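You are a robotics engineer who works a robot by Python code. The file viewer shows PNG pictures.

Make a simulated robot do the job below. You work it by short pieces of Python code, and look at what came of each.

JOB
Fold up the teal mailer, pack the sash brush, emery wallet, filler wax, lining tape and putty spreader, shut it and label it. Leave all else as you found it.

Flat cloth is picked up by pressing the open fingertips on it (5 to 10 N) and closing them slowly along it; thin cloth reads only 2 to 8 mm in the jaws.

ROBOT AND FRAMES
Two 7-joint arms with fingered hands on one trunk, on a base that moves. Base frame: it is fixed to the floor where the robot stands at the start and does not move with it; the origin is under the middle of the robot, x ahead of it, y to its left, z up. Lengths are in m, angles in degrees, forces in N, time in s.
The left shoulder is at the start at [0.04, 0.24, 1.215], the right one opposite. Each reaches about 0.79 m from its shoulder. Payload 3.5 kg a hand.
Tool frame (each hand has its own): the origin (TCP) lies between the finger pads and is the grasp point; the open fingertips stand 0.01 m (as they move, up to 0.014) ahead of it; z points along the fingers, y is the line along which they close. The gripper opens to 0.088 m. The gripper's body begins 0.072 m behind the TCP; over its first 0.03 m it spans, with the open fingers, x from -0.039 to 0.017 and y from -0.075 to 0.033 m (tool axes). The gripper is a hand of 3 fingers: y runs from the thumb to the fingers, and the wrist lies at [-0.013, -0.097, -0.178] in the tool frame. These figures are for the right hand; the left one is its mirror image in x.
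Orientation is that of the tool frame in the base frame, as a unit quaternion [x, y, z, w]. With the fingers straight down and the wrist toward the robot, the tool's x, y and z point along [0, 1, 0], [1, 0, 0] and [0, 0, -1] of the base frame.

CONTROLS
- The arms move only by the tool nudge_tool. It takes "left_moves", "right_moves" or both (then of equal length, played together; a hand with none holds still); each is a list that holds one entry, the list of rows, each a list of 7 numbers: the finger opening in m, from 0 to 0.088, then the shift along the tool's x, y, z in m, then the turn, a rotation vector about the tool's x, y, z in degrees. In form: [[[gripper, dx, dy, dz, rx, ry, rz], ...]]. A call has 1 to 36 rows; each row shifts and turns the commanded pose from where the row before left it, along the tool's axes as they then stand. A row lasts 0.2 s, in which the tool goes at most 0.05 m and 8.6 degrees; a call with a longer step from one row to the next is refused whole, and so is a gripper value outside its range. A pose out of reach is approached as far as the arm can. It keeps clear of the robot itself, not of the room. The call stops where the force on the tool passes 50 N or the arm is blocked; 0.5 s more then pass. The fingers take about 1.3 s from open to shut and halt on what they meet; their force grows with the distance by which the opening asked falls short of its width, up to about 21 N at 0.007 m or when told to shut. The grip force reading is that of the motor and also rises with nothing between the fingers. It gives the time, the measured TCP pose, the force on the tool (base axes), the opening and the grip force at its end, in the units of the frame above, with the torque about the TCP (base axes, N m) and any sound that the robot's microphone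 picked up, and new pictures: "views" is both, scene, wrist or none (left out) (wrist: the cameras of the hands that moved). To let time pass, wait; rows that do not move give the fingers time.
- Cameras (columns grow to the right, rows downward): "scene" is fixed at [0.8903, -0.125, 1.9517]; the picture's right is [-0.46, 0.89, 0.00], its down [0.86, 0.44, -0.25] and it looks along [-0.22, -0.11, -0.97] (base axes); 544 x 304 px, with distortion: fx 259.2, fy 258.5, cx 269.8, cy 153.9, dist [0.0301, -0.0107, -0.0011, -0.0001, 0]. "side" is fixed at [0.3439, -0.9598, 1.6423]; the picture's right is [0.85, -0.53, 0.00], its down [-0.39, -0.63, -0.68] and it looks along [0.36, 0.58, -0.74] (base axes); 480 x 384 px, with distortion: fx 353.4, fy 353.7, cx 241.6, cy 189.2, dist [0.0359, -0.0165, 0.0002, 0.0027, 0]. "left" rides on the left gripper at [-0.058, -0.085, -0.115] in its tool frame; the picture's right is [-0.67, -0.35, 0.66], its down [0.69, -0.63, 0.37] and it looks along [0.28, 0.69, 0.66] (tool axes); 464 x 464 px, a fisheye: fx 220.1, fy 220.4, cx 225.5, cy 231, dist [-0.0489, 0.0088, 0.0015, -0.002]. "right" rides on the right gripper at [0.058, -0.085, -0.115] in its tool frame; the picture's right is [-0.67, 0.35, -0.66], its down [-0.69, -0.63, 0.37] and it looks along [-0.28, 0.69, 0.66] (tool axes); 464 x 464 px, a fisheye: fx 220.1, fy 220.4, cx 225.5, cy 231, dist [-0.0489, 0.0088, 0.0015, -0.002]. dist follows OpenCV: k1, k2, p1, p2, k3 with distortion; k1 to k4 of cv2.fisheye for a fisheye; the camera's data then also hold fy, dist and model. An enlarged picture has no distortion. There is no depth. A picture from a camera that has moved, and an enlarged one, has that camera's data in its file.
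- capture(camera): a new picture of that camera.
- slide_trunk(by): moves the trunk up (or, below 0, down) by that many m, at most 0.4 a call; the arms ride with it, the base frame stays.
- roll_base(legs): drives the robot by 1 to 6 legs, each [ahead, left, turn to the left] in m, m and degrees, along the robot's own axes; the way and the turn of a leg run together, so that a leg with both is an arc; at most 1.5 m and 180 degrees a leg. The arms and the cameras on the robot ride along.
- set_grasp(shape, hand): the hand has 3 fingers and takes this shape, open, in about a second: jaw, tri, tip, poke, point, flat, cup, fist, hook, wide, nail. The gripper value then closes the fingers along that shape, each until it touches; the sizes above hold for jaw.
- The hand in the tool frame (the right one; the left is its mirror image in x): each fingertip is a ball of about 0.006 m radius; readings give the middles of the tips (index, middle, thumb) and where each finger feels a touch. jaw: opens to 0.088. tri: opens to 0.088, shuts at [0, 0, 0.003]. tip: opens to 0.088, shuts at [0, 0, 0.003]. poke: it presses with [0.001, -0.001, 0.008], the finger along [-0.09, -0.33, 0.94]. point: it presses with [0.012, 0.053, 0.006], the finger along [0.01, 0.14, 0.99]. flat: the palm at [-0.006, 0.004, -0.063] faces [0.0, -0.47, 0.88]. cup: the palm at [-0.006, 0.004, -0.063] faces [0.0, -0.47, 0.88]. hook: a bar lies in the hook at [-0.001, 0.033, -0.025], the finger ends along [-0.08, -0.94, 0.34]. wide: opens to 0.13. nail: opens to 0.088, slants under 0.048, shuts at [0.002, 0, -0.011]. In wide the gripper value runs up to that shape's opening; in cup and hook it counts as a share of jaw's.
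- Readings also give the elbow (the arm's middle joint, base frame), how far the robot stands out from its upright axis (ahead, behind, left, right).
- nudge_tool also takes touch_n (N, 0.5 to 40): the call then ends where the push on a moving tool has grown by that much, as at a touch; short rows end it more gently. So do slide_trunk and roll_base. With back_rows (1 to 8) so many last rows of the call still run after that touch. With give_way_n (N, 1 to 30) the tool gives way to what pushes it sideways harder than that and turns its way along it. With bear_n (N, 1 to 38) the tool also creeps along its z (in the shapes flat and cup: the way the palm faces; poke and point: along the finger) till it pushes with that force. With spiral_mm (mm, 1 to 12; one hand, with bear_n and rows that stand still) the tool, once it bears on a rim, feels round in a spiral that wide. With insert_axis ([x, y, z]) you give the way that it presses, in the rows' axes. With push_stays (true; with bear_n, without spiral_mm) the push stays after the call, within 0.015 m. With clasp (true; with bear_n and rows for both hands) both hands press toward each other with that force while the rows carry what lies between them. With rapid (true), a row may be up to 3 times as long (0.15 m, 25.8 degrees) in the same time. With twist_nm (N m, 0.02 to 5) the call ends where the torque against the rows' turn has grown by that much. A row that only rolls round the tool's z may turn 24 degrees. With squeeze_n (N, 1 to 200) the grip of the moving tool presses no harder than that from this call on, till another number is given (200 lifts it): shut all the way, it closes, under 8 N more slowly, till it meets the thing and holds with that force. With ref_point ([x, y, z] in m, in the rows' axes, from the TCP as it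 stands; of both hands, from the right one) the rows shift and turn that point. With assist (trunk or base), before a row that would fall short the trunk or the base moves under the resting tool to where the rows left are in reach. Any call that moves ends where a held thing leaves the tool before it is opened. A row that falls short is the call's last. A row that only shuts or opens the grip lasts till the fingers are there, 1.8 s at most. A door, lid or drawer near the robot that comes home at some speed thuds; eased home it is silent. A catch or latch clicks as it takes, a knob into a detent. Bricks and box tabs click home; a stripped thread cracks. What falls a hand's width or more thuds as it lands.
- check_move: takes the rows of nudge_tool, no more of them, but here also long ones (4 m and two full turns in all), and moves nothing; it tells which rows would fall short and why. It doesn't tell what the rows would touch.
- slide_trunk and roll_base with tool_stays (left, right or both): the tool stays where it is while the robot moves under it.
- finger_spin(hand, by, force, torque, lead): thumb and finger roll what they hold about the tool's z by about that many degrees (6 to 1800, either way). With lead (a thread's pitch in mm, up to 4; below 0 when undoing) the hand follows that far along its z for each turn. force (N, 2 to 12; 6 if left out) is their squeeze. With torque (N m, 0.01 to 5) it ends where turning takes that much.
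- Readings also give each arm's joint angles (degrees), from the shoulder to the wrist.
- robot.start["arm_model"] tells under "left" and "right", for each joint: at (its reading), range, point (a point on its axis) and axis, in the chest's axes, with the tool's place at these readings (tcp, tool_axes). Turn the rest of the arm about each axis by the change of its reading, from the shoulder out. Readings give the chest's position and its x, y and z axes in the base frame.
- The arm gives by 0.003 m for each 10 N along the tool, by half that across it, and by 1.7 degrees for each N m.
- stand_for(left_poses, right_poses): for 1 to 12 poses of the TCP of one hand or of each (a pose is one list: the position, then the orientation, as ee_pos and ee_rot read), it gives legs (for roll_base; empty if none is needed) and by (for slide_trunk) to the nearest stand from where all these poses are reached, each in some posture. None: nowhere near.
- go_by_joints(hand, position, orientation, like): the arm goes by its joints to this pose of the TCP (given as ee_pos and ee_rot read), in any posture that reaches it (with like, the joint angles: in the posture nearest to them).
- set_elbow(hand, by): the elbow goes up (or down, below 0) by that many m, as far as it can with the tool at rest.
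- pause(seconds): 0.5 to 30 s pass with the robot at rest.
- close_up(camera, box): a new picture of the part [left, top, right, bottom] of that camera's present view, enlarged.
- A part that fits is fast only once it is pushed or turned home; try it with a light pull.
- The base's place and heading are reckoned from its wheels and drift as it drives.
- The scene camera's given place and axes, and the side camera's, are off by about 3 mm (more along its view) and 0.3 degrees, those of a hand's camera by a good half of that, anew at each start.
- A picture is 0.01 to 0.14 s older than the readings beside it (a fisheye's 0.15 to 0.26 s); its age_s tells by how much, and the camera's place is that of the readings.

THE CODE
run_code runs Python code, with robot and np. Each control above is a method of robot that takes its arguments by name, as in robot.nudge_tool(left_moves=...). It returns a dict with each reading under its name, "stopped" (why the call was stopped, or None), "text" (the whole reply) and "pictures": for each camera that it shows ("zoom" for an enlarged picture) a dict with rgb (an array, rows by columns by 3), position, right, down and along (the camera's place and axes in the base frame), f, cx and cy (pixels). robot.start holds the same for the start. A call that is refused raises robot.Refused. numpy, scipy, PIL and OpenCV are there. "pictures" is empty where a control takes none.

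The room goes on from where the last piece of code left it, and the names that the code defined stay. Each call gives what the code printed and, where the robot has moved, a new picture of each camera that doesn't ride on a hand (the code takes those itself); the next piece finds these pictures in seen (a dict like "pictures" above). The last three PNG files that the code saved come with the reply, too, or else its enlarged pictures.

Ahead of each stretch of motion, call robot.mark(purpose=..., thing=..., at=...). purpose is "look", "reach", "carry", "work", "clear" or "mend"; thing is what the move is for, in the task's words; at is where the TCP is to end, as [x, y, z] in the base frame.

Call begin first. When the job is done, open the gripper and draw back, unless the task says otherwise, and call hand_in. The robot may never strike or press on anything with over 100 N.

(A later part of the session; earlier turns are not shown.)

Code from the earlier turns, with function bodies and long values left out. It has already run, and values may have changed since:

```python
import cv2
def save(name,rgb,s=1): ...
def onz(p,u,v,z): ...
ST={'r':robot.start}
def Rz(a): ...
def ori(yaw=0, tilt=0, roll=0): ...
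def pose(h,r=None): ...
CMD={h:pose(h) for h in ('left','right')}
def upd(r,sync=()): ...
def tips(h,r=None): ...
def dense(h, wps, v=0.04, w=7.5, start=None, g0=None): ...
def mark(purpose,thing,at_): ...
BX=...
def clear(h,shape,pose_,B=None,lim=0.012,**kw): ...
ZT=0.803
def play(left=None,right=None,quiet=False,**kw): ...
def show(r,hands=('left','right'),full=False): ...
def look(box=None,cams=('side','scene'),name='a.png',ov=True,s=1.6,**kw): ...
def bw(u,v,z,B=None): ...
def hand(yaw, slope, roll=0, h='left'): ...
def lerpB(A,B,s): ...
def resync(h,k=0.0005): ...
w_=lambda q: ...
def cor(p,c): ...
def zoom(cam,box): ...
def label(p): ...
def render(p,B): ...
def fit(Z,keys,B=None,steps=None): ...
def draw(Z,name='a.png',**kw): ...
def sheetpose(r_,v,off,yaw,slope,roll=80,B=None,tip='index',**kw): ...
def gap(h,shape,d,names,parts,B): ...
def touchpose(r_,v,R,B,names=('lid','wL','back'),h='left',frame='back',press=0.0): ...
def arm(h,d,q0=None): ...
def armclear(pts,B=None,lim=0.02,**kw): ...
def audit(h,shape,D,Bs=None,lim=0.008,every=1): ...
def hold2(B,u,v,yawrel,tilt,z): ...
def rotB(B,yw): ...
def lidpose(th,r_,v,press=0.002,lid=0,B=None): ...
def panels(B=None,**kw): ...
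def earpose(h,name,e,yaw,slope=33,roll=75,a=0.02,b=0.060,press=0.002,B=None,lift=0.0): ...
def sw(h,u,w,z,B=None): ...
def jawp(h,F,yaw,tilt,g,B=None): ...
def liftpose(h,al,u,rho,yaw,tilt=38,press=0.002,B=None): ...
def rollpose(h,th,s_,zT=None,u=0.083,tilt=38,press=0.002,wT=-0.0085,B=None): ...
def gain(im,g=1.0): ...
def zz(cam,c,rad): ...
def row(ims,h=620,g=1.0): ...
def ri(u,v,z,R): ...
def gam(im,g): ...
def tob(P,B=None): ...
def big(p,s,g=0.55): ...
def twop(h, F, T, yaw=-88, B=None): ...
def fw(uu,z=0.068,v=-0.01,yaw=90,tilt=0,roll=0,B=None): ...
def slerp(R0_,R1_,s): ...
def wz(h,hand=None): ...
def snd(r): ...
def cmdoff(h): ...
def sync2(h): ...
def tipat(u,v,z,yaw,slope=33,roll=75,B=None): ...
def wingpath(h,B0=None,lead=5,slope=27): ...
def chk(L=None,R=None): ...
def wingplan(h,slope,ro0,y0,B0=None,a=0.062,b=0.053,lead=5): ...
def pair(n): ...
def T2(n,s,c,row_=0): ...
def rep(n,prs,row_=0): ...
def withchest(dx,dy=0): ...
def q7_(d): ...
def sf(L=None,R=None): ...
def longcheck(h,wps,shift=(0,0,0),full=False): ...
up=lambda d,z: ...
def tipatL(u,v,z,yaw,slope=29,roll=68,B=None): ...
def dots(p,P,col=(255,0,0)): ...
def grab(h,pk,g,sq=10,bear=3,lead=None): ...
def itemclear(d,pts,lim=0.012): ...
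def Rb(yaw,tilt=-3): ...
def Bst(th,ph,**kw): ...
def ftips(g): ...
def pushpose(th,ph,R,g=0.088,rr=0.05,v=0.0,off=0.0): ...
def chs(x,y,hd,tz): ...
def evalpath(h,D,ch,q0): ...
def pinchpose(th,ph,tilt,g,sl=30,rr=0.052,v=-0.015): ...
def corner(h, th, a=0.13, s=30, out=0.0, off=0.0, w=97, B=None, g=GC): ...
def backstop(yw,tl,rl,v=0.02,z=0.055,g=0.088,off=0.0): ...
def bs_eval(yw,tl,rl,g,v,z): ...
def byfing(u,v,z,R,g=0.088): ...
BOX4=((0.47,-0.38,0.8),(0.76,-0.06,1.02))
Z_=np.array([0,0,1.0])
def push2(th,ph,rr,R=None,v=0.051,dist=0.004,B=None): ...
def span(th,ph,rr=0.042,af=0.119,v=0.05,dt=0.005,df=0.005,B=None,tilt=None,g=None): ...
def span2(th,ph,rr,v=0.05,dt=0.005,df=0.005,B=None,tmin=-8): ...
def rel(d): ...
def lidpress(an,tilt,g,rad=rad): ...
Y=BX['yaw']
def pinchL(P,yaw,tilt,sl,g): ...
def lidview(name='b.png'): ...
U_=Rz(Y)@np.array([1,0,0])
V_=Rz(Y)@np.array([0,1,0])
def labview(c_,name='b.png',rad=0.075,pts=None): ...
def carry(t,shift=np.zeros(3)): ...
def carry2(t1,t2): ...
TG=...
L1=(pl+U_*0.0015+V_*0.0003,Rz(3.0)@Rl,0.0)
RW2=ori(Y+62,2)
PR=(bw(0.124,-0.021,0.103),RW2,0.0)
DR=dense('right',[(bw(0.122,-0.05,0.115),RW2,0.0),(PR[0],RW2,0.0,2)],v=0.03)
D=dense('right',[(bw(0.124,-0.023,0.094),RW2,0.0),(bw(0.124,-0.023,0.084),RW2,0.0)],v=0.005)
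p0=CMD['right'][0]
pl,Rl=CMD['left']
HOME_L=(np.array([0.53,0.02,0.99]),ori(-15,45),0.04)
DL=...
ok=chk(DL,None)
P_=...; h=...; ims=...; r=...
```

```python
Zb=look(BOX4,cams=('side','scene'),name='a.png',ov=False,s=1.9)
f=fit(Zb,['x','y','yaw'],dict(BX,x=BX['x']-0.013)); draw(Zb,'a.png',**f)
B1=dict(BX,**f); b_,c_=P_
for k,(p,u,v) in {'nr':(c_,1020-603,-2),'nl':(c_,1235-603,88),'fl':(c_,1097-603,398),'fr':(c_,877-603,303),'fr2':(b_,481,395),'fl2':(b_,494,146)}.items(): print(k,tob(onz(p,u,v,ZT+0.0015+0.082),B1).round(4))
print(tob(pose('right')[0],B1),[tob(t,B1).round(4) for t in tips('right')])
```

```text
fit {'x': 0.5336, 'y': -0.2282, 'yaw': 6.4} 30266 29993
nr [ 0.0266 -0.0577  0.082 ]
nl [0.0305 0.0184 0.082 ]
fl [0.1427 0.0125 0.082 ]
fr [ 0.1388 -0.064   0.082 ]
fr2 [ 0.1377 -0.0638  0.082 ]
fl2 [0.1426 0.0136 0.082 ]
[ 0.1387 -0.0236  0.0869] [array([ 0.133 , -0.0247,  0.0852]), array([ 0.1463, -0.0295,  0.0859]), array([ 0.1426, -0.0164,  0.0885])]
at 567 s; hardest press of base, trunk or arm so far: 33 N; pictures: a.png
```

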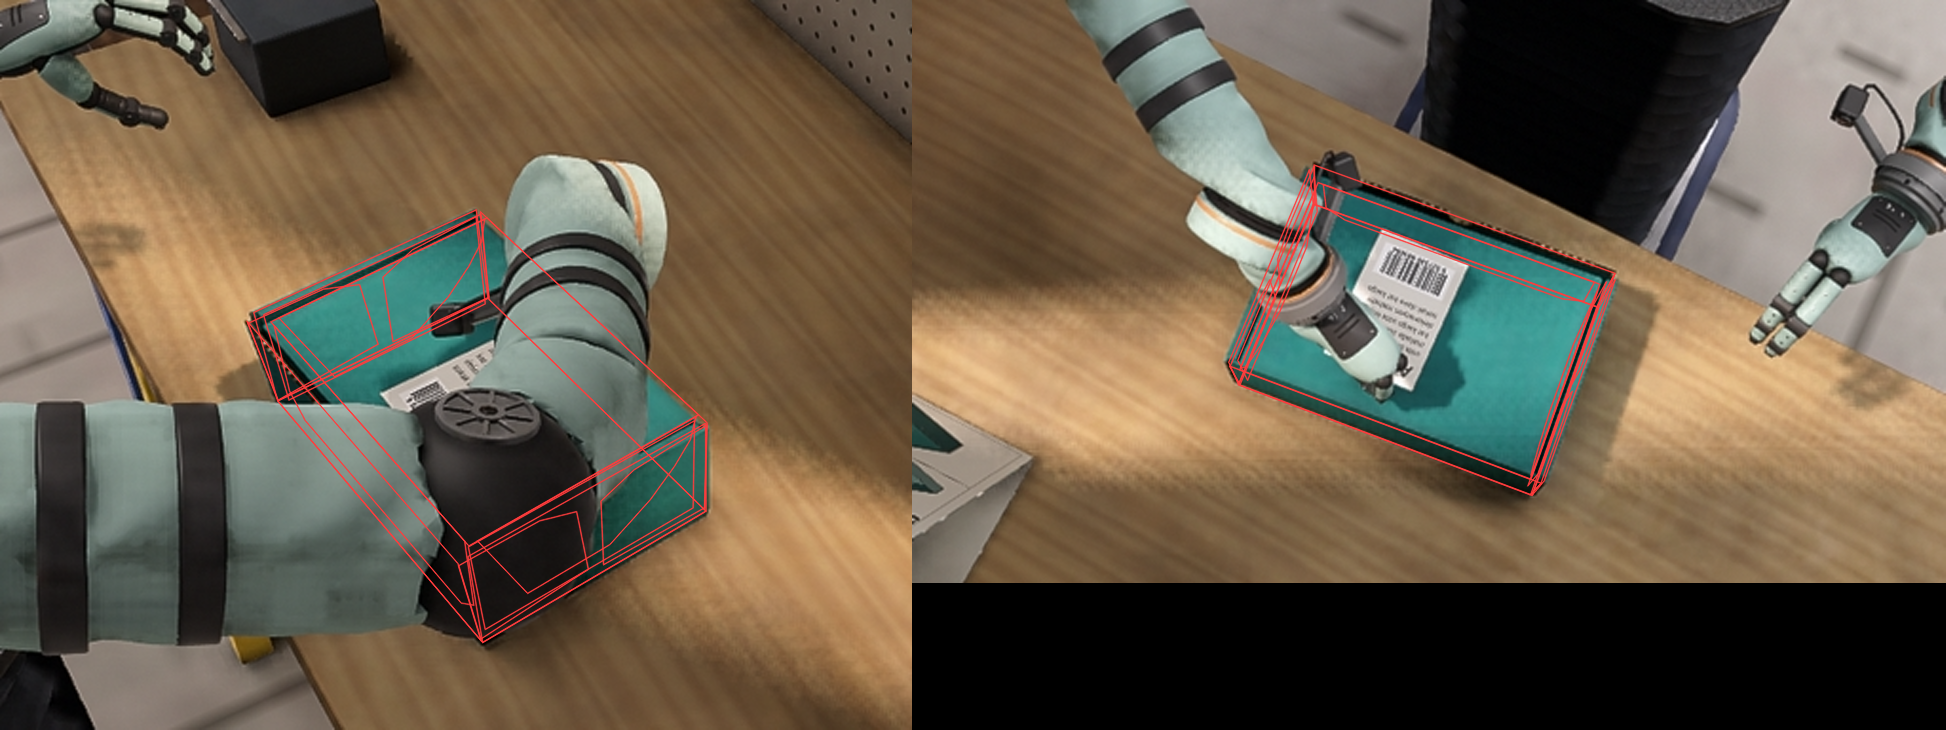

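```python
BX.update(f); Y=BX['yaw']; sync2('right')
RD=ori(Y+87,0); GD=0.036
def dab(u,z): return (bw(u,-0.0227-0.052*(u-0.085),z),RD,GD)
mark('work','label',dab(0.046,0.088)[0])
first=True
for u in (0.121,0.085,0.046):
    p0=CMD['right'][0]
    D=dense('right',[(p0+Z_*0.009,None,None),(dab(u,0.097)[0],RD,GD,3 if first else 1),dab(u,0.091)],v=0.04); first=False
    r=play(right=D,quiet=True)
    if r['stopped']: show(r,('right',)); break
    r=play(right=[dab(u,0.091)]*7,bear_n=9,quiet=True); sync2('right')
    print(u,tob(pose('right')[0]).round(4),r['right_wrist_force'],r.get('right_touch'),r['stopped'],snd(r))
    if r['stopped']: break
P_=[big(zz('right',bw(0.08,-0.02,0.085),0.065),1.3,0.8),big(zz('scene',bw(0.09,-0.02,0.09),0.11),1.6,0.8)]
ims=[p['rgb'] for p in P_]; h=max(i.shape[0] for i in ims); save('b.png',np.hstack([np.pad(i,((0,h-i.shape[0]),(0,0),(0,0))) for i in ims]))
```

```text
0.121 [ 0.1228 -0.0238  0.0809] [0.0, -1.9, 9.0] None None []
0.085 [ 0.0858 -0.0235  0.0809] [-1.7, -2.8, 9.2] None None []
0.046 [ 0.0455 -0.0193  0.0792] [-0.9, -2.8, 10.4] None None []
at 578 s; hardest press of base, trunk or arm so far: 33 N; pictures: scene, side, b.png
```

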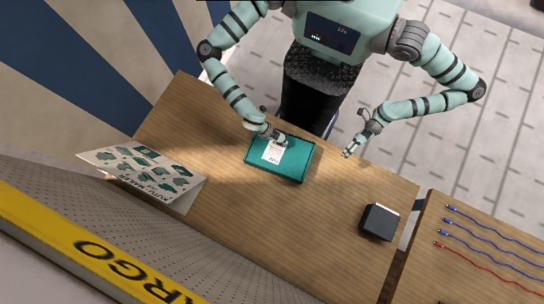

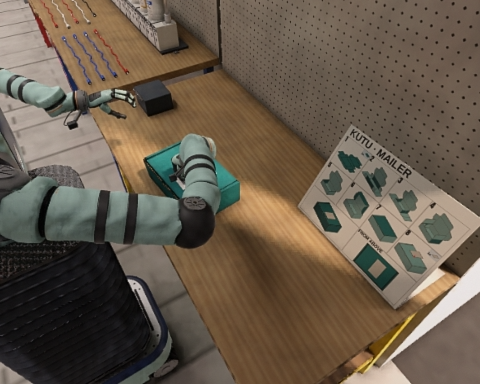

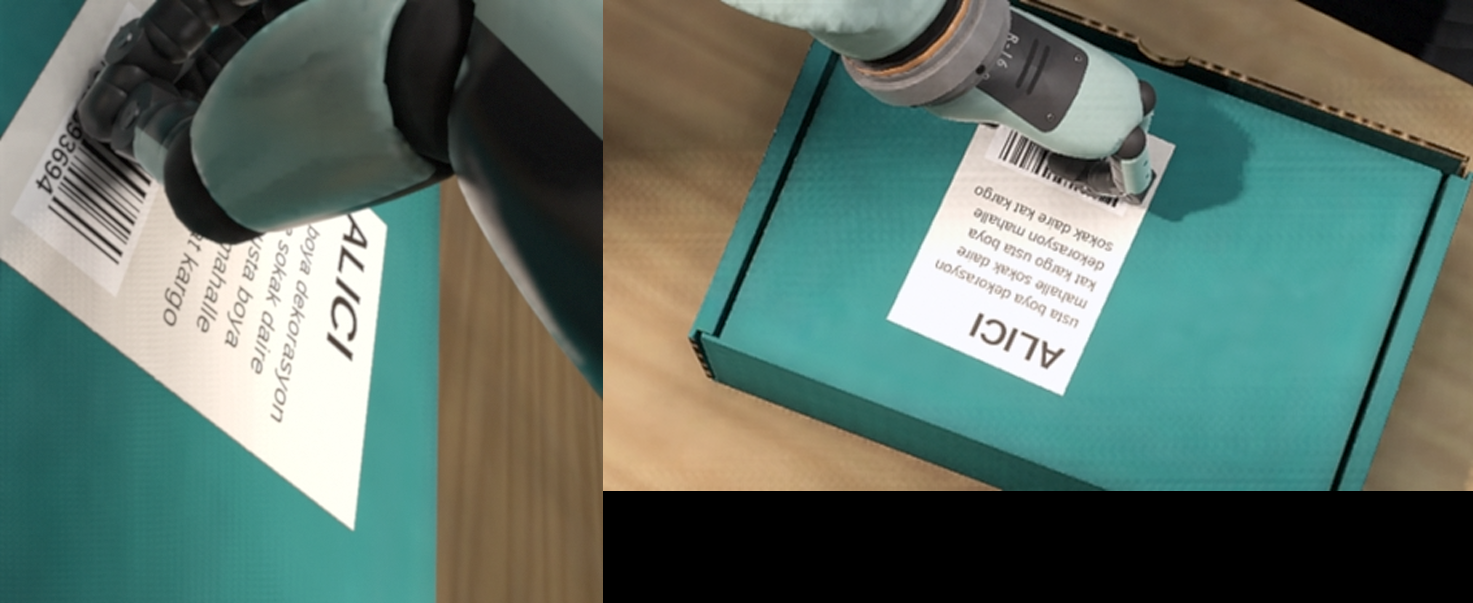

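```python
print(ST['r']['right_finger_gap'],ST['r']['right_fingertips'])
sync2('right'); sync2('left'); p0,Rr0=CMD['right']
HOME_R=(np.array([0.56,-0.47,1.0]),ori(60,15),0.088)
DR=dense('right',[(p0+Z_*0.02,None,0.04,2),(p0+Z_*0.07-V_*0.05,ori(Y+78,4),0.07),HOME_R],v=0.04)
DL=dense('left',[(CMD['left'][0],CMD['left'][1],0.088,5)])
ok=chk(DL,DR); print(ok)
if ok.startswith('every'):
    mark('clear','mailer and label',HOME_R[0])
    r=play(left=DL,right=DR); print(snd(r))
    Zb=look(((0.5,-0.38,0.8),(0.74,-0.07,0.9)),cams=('side','scene'),name='a.png',ov=False,s=1.9)
```

```text
0.0151 [[0.0052, -0.0017, -0.0051], [-0.0088, 0.0016, -0.0051], [0.0005, 0.0068, -0.0057]]
every row is in reach
t 583.1 stopped: None
  left [0.5316 0.0176 0.9895] err [-0.0002 -0.0009  0.0001] 0.6 F [-1.3, -1.1, -0.5] T [-0.01, 0.0, 0.04] gap 0.0796 gf 0.0 q [ -10   71  -26  142  130   45 -100]
  right [ 0.5612 -0.4701  0.9984] err [ 0.0012 -0.0001 -0.0016] 0.3 F [-0.1, 0.3, 0.0] T [0.0, 0.01, 0.0] gap 0.0836 gf 0.1 q [ 42  94 -55 122 129 -28 -38]
  + hardest press of base, trunk or arm so far : 33 N
[]
at 584 s; hardest press of base, trunk or arm so far: 33 N; pictures: scene, side, a.png
```

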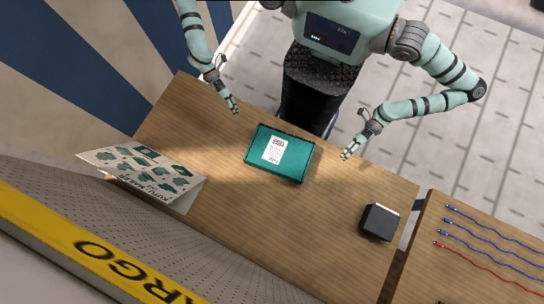

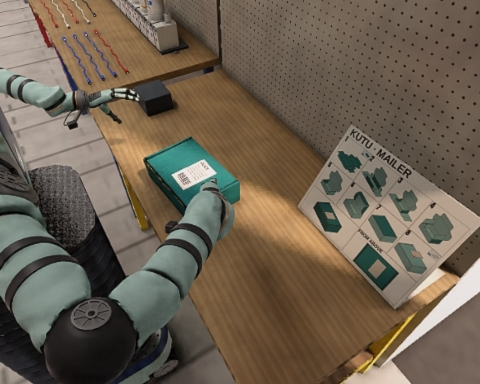

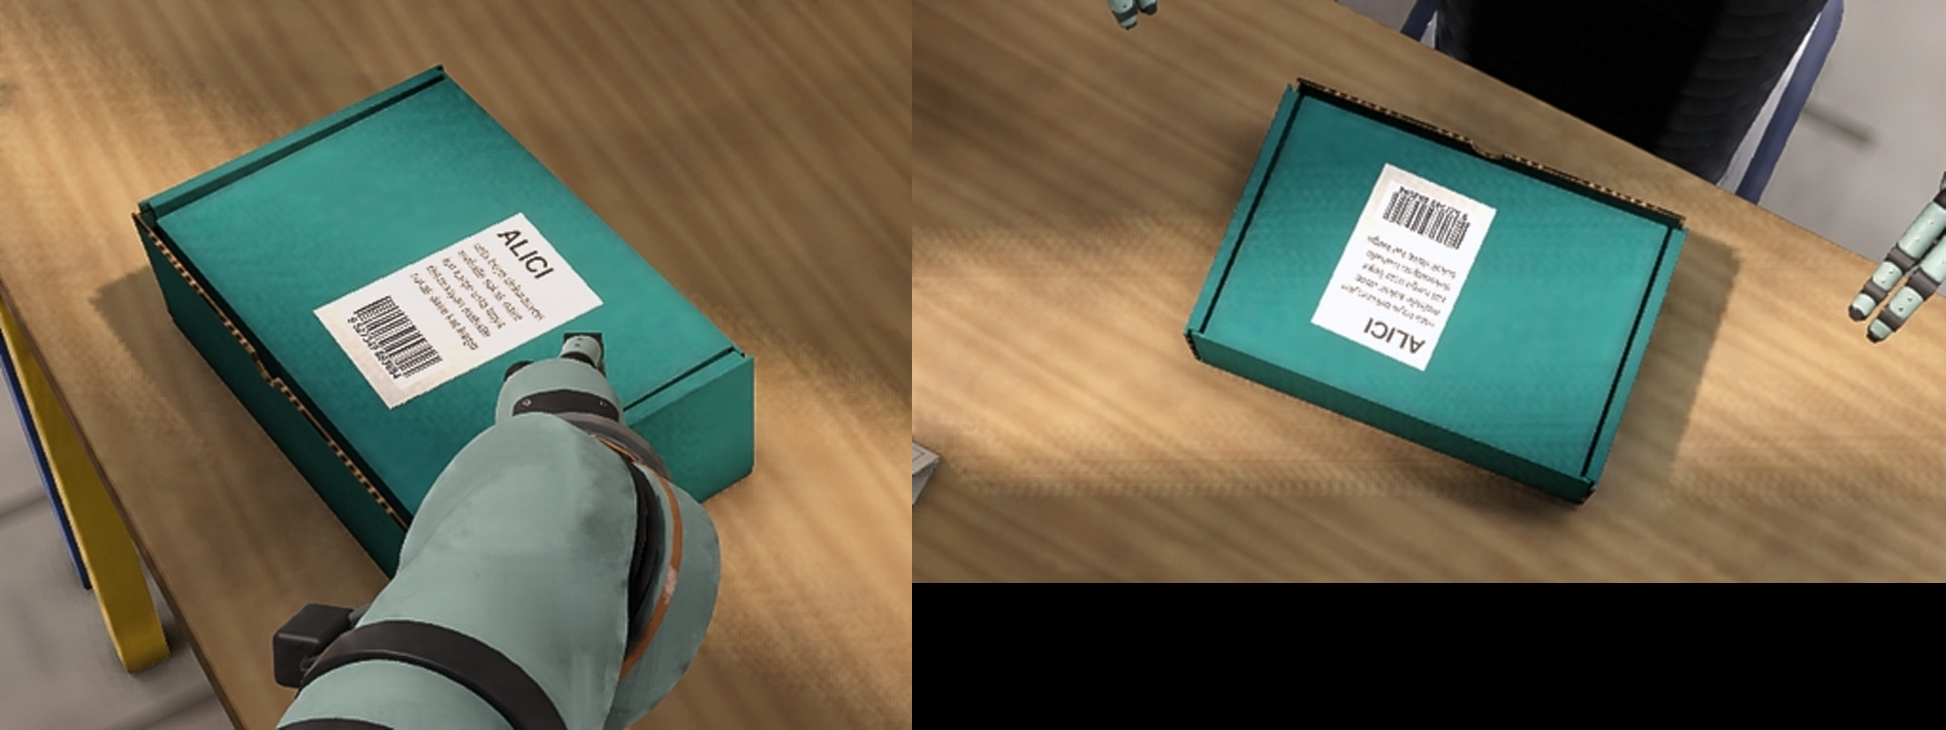

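```python
Z0=look(((0.5,-0.38,0.8),(0.74,-0.07,0.9)),cams=('side','right'),name='a.png',ov=False,s=1.6)
r=robot.pause(seconds=10); upd(r); print(snd(r))
Z1=look(((0.5,-0.38,0.8),(0.74,-0.07,0.9)),cams=('side','right'),name='a.png',ov=False,s=1.6)
for k in Z0:
    a=cv2.GaussianBlur(Z0[k]['rgb'].astype(np.float32),(0,0),2); b=cv2.GaussianBlur(Z1[k]['rgb'].astype(np.float32),(0,0),2); d=np.abs(a-b).max(2); print(k,d.mean().round(2),(d>20).sum())
now={c:robot.capture(camera=c)['pictures'][c]['rgb'] for c in ('scene','side')}
st=robot.start['pictures']
up2=lambda im,s: cv2.resize(np.ascontiguousarray(im),None,fx=s,fy=s,interpolation=cv2.INTER_CUBIC)
save('b.png',np.hstack([up2(st['scene']['rgb'],1.8),up2(now['scene'],1.8)]))
save('c.png',np.hstack([up2(st['side']['rgb'],2),up2(now['side'],2)]))
```

```text
[]
side 0.52 0
right 1.98 0
at 598 s; hardest press of base, trunk or arm so far: 33 N; pictures: scene, side, a.png, b.png, c.png
```

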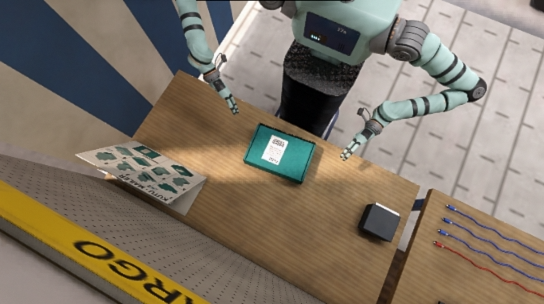

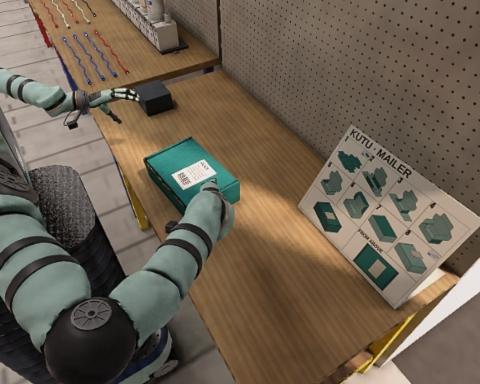

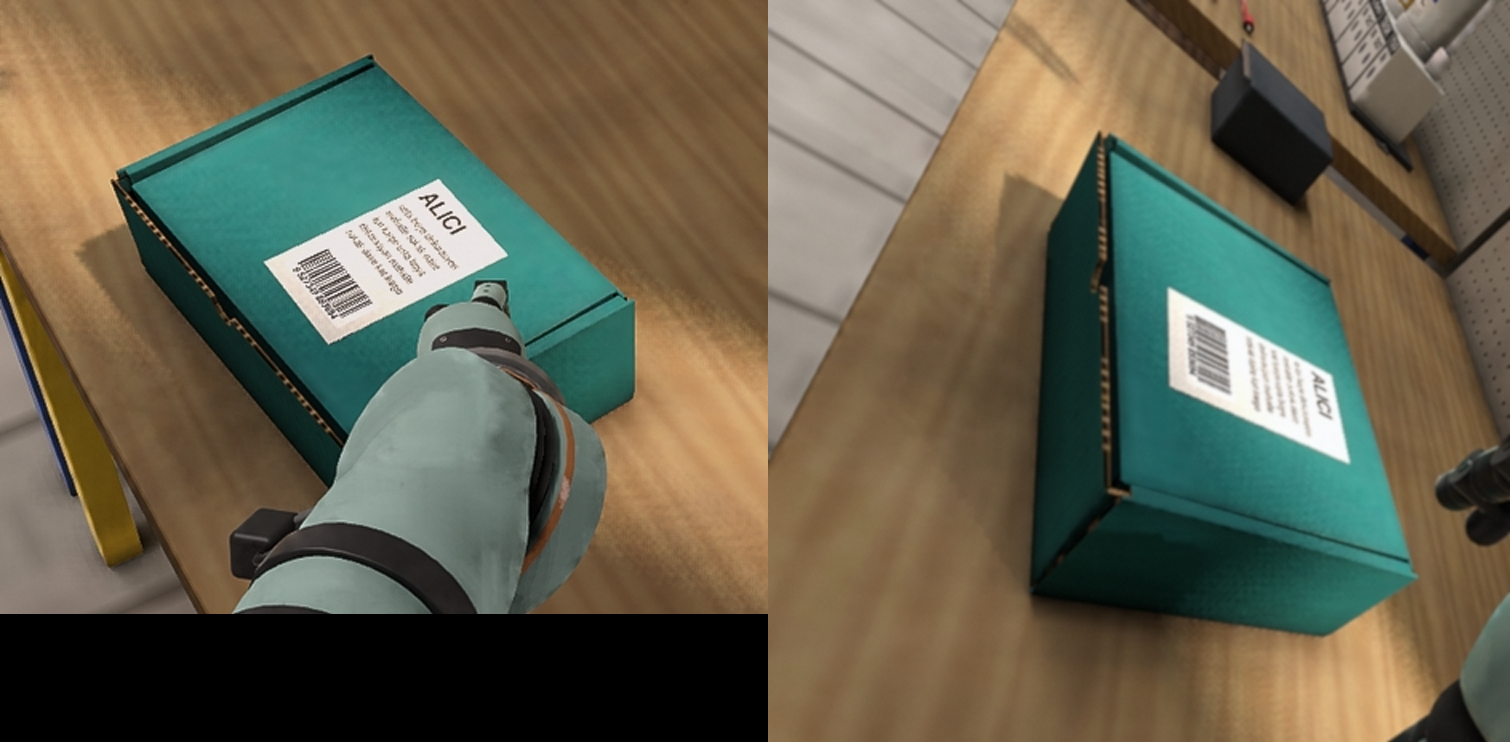

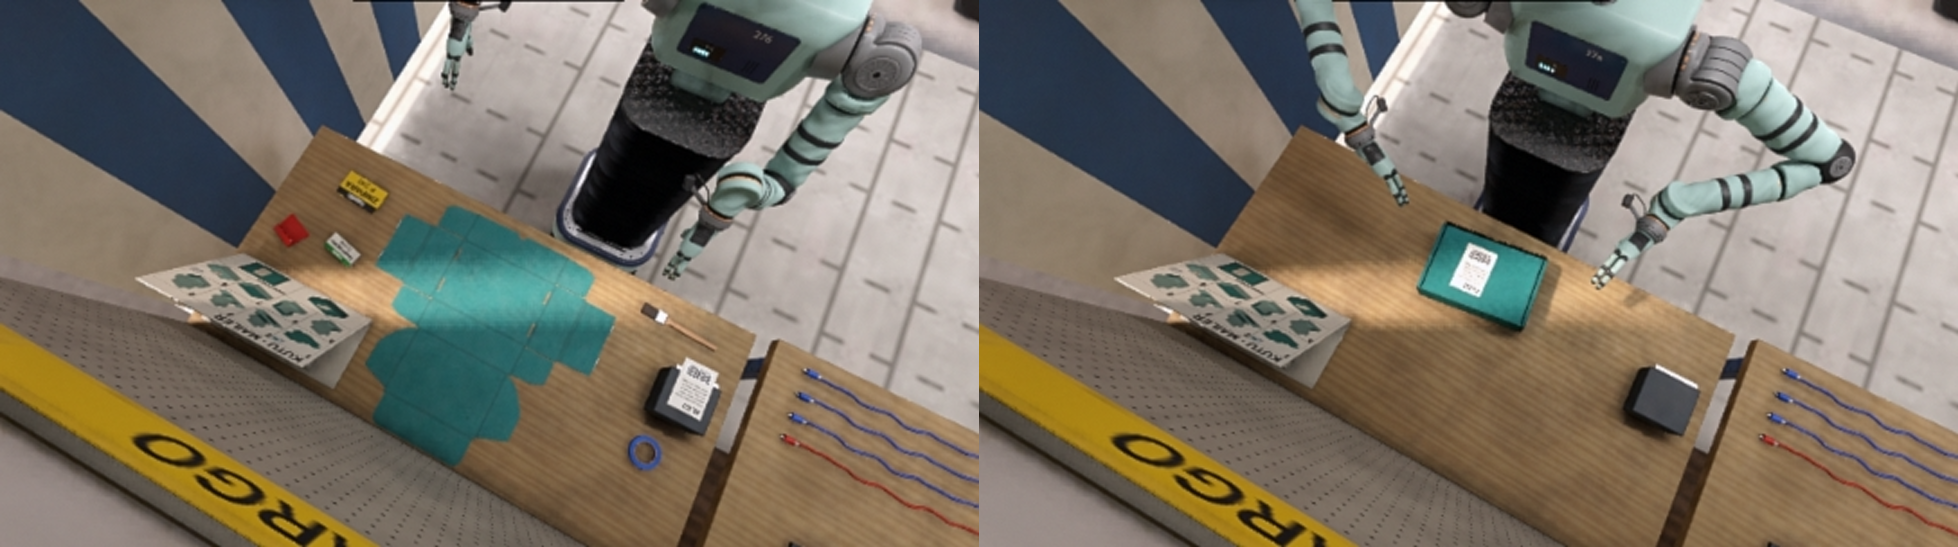

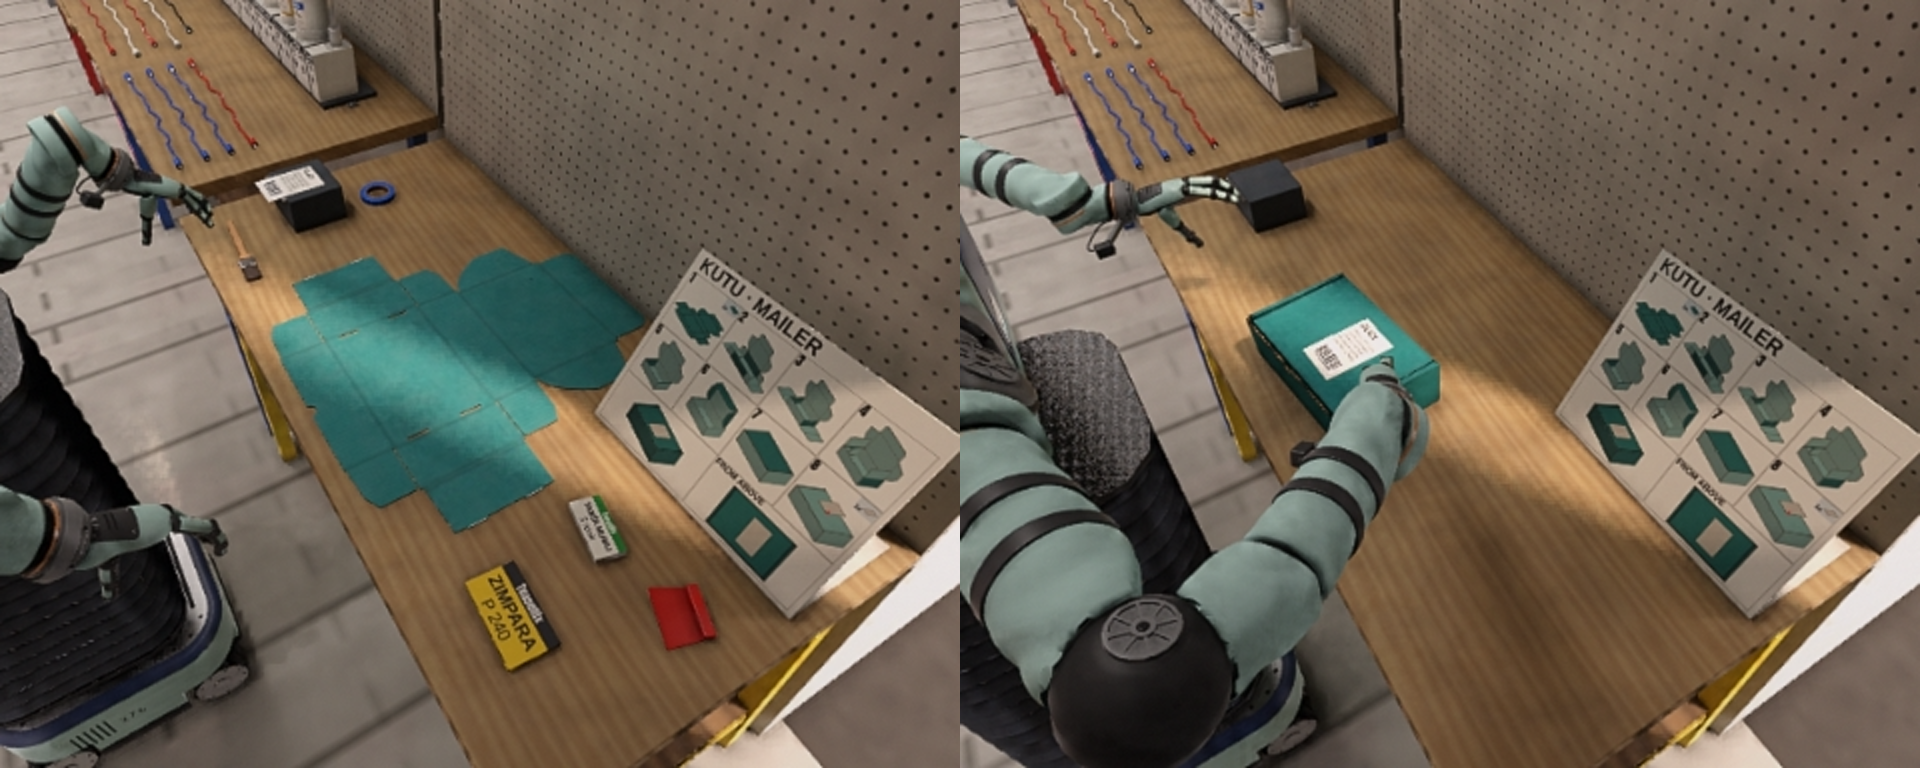

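Request:
hand_in()

```text
Handed in.
```

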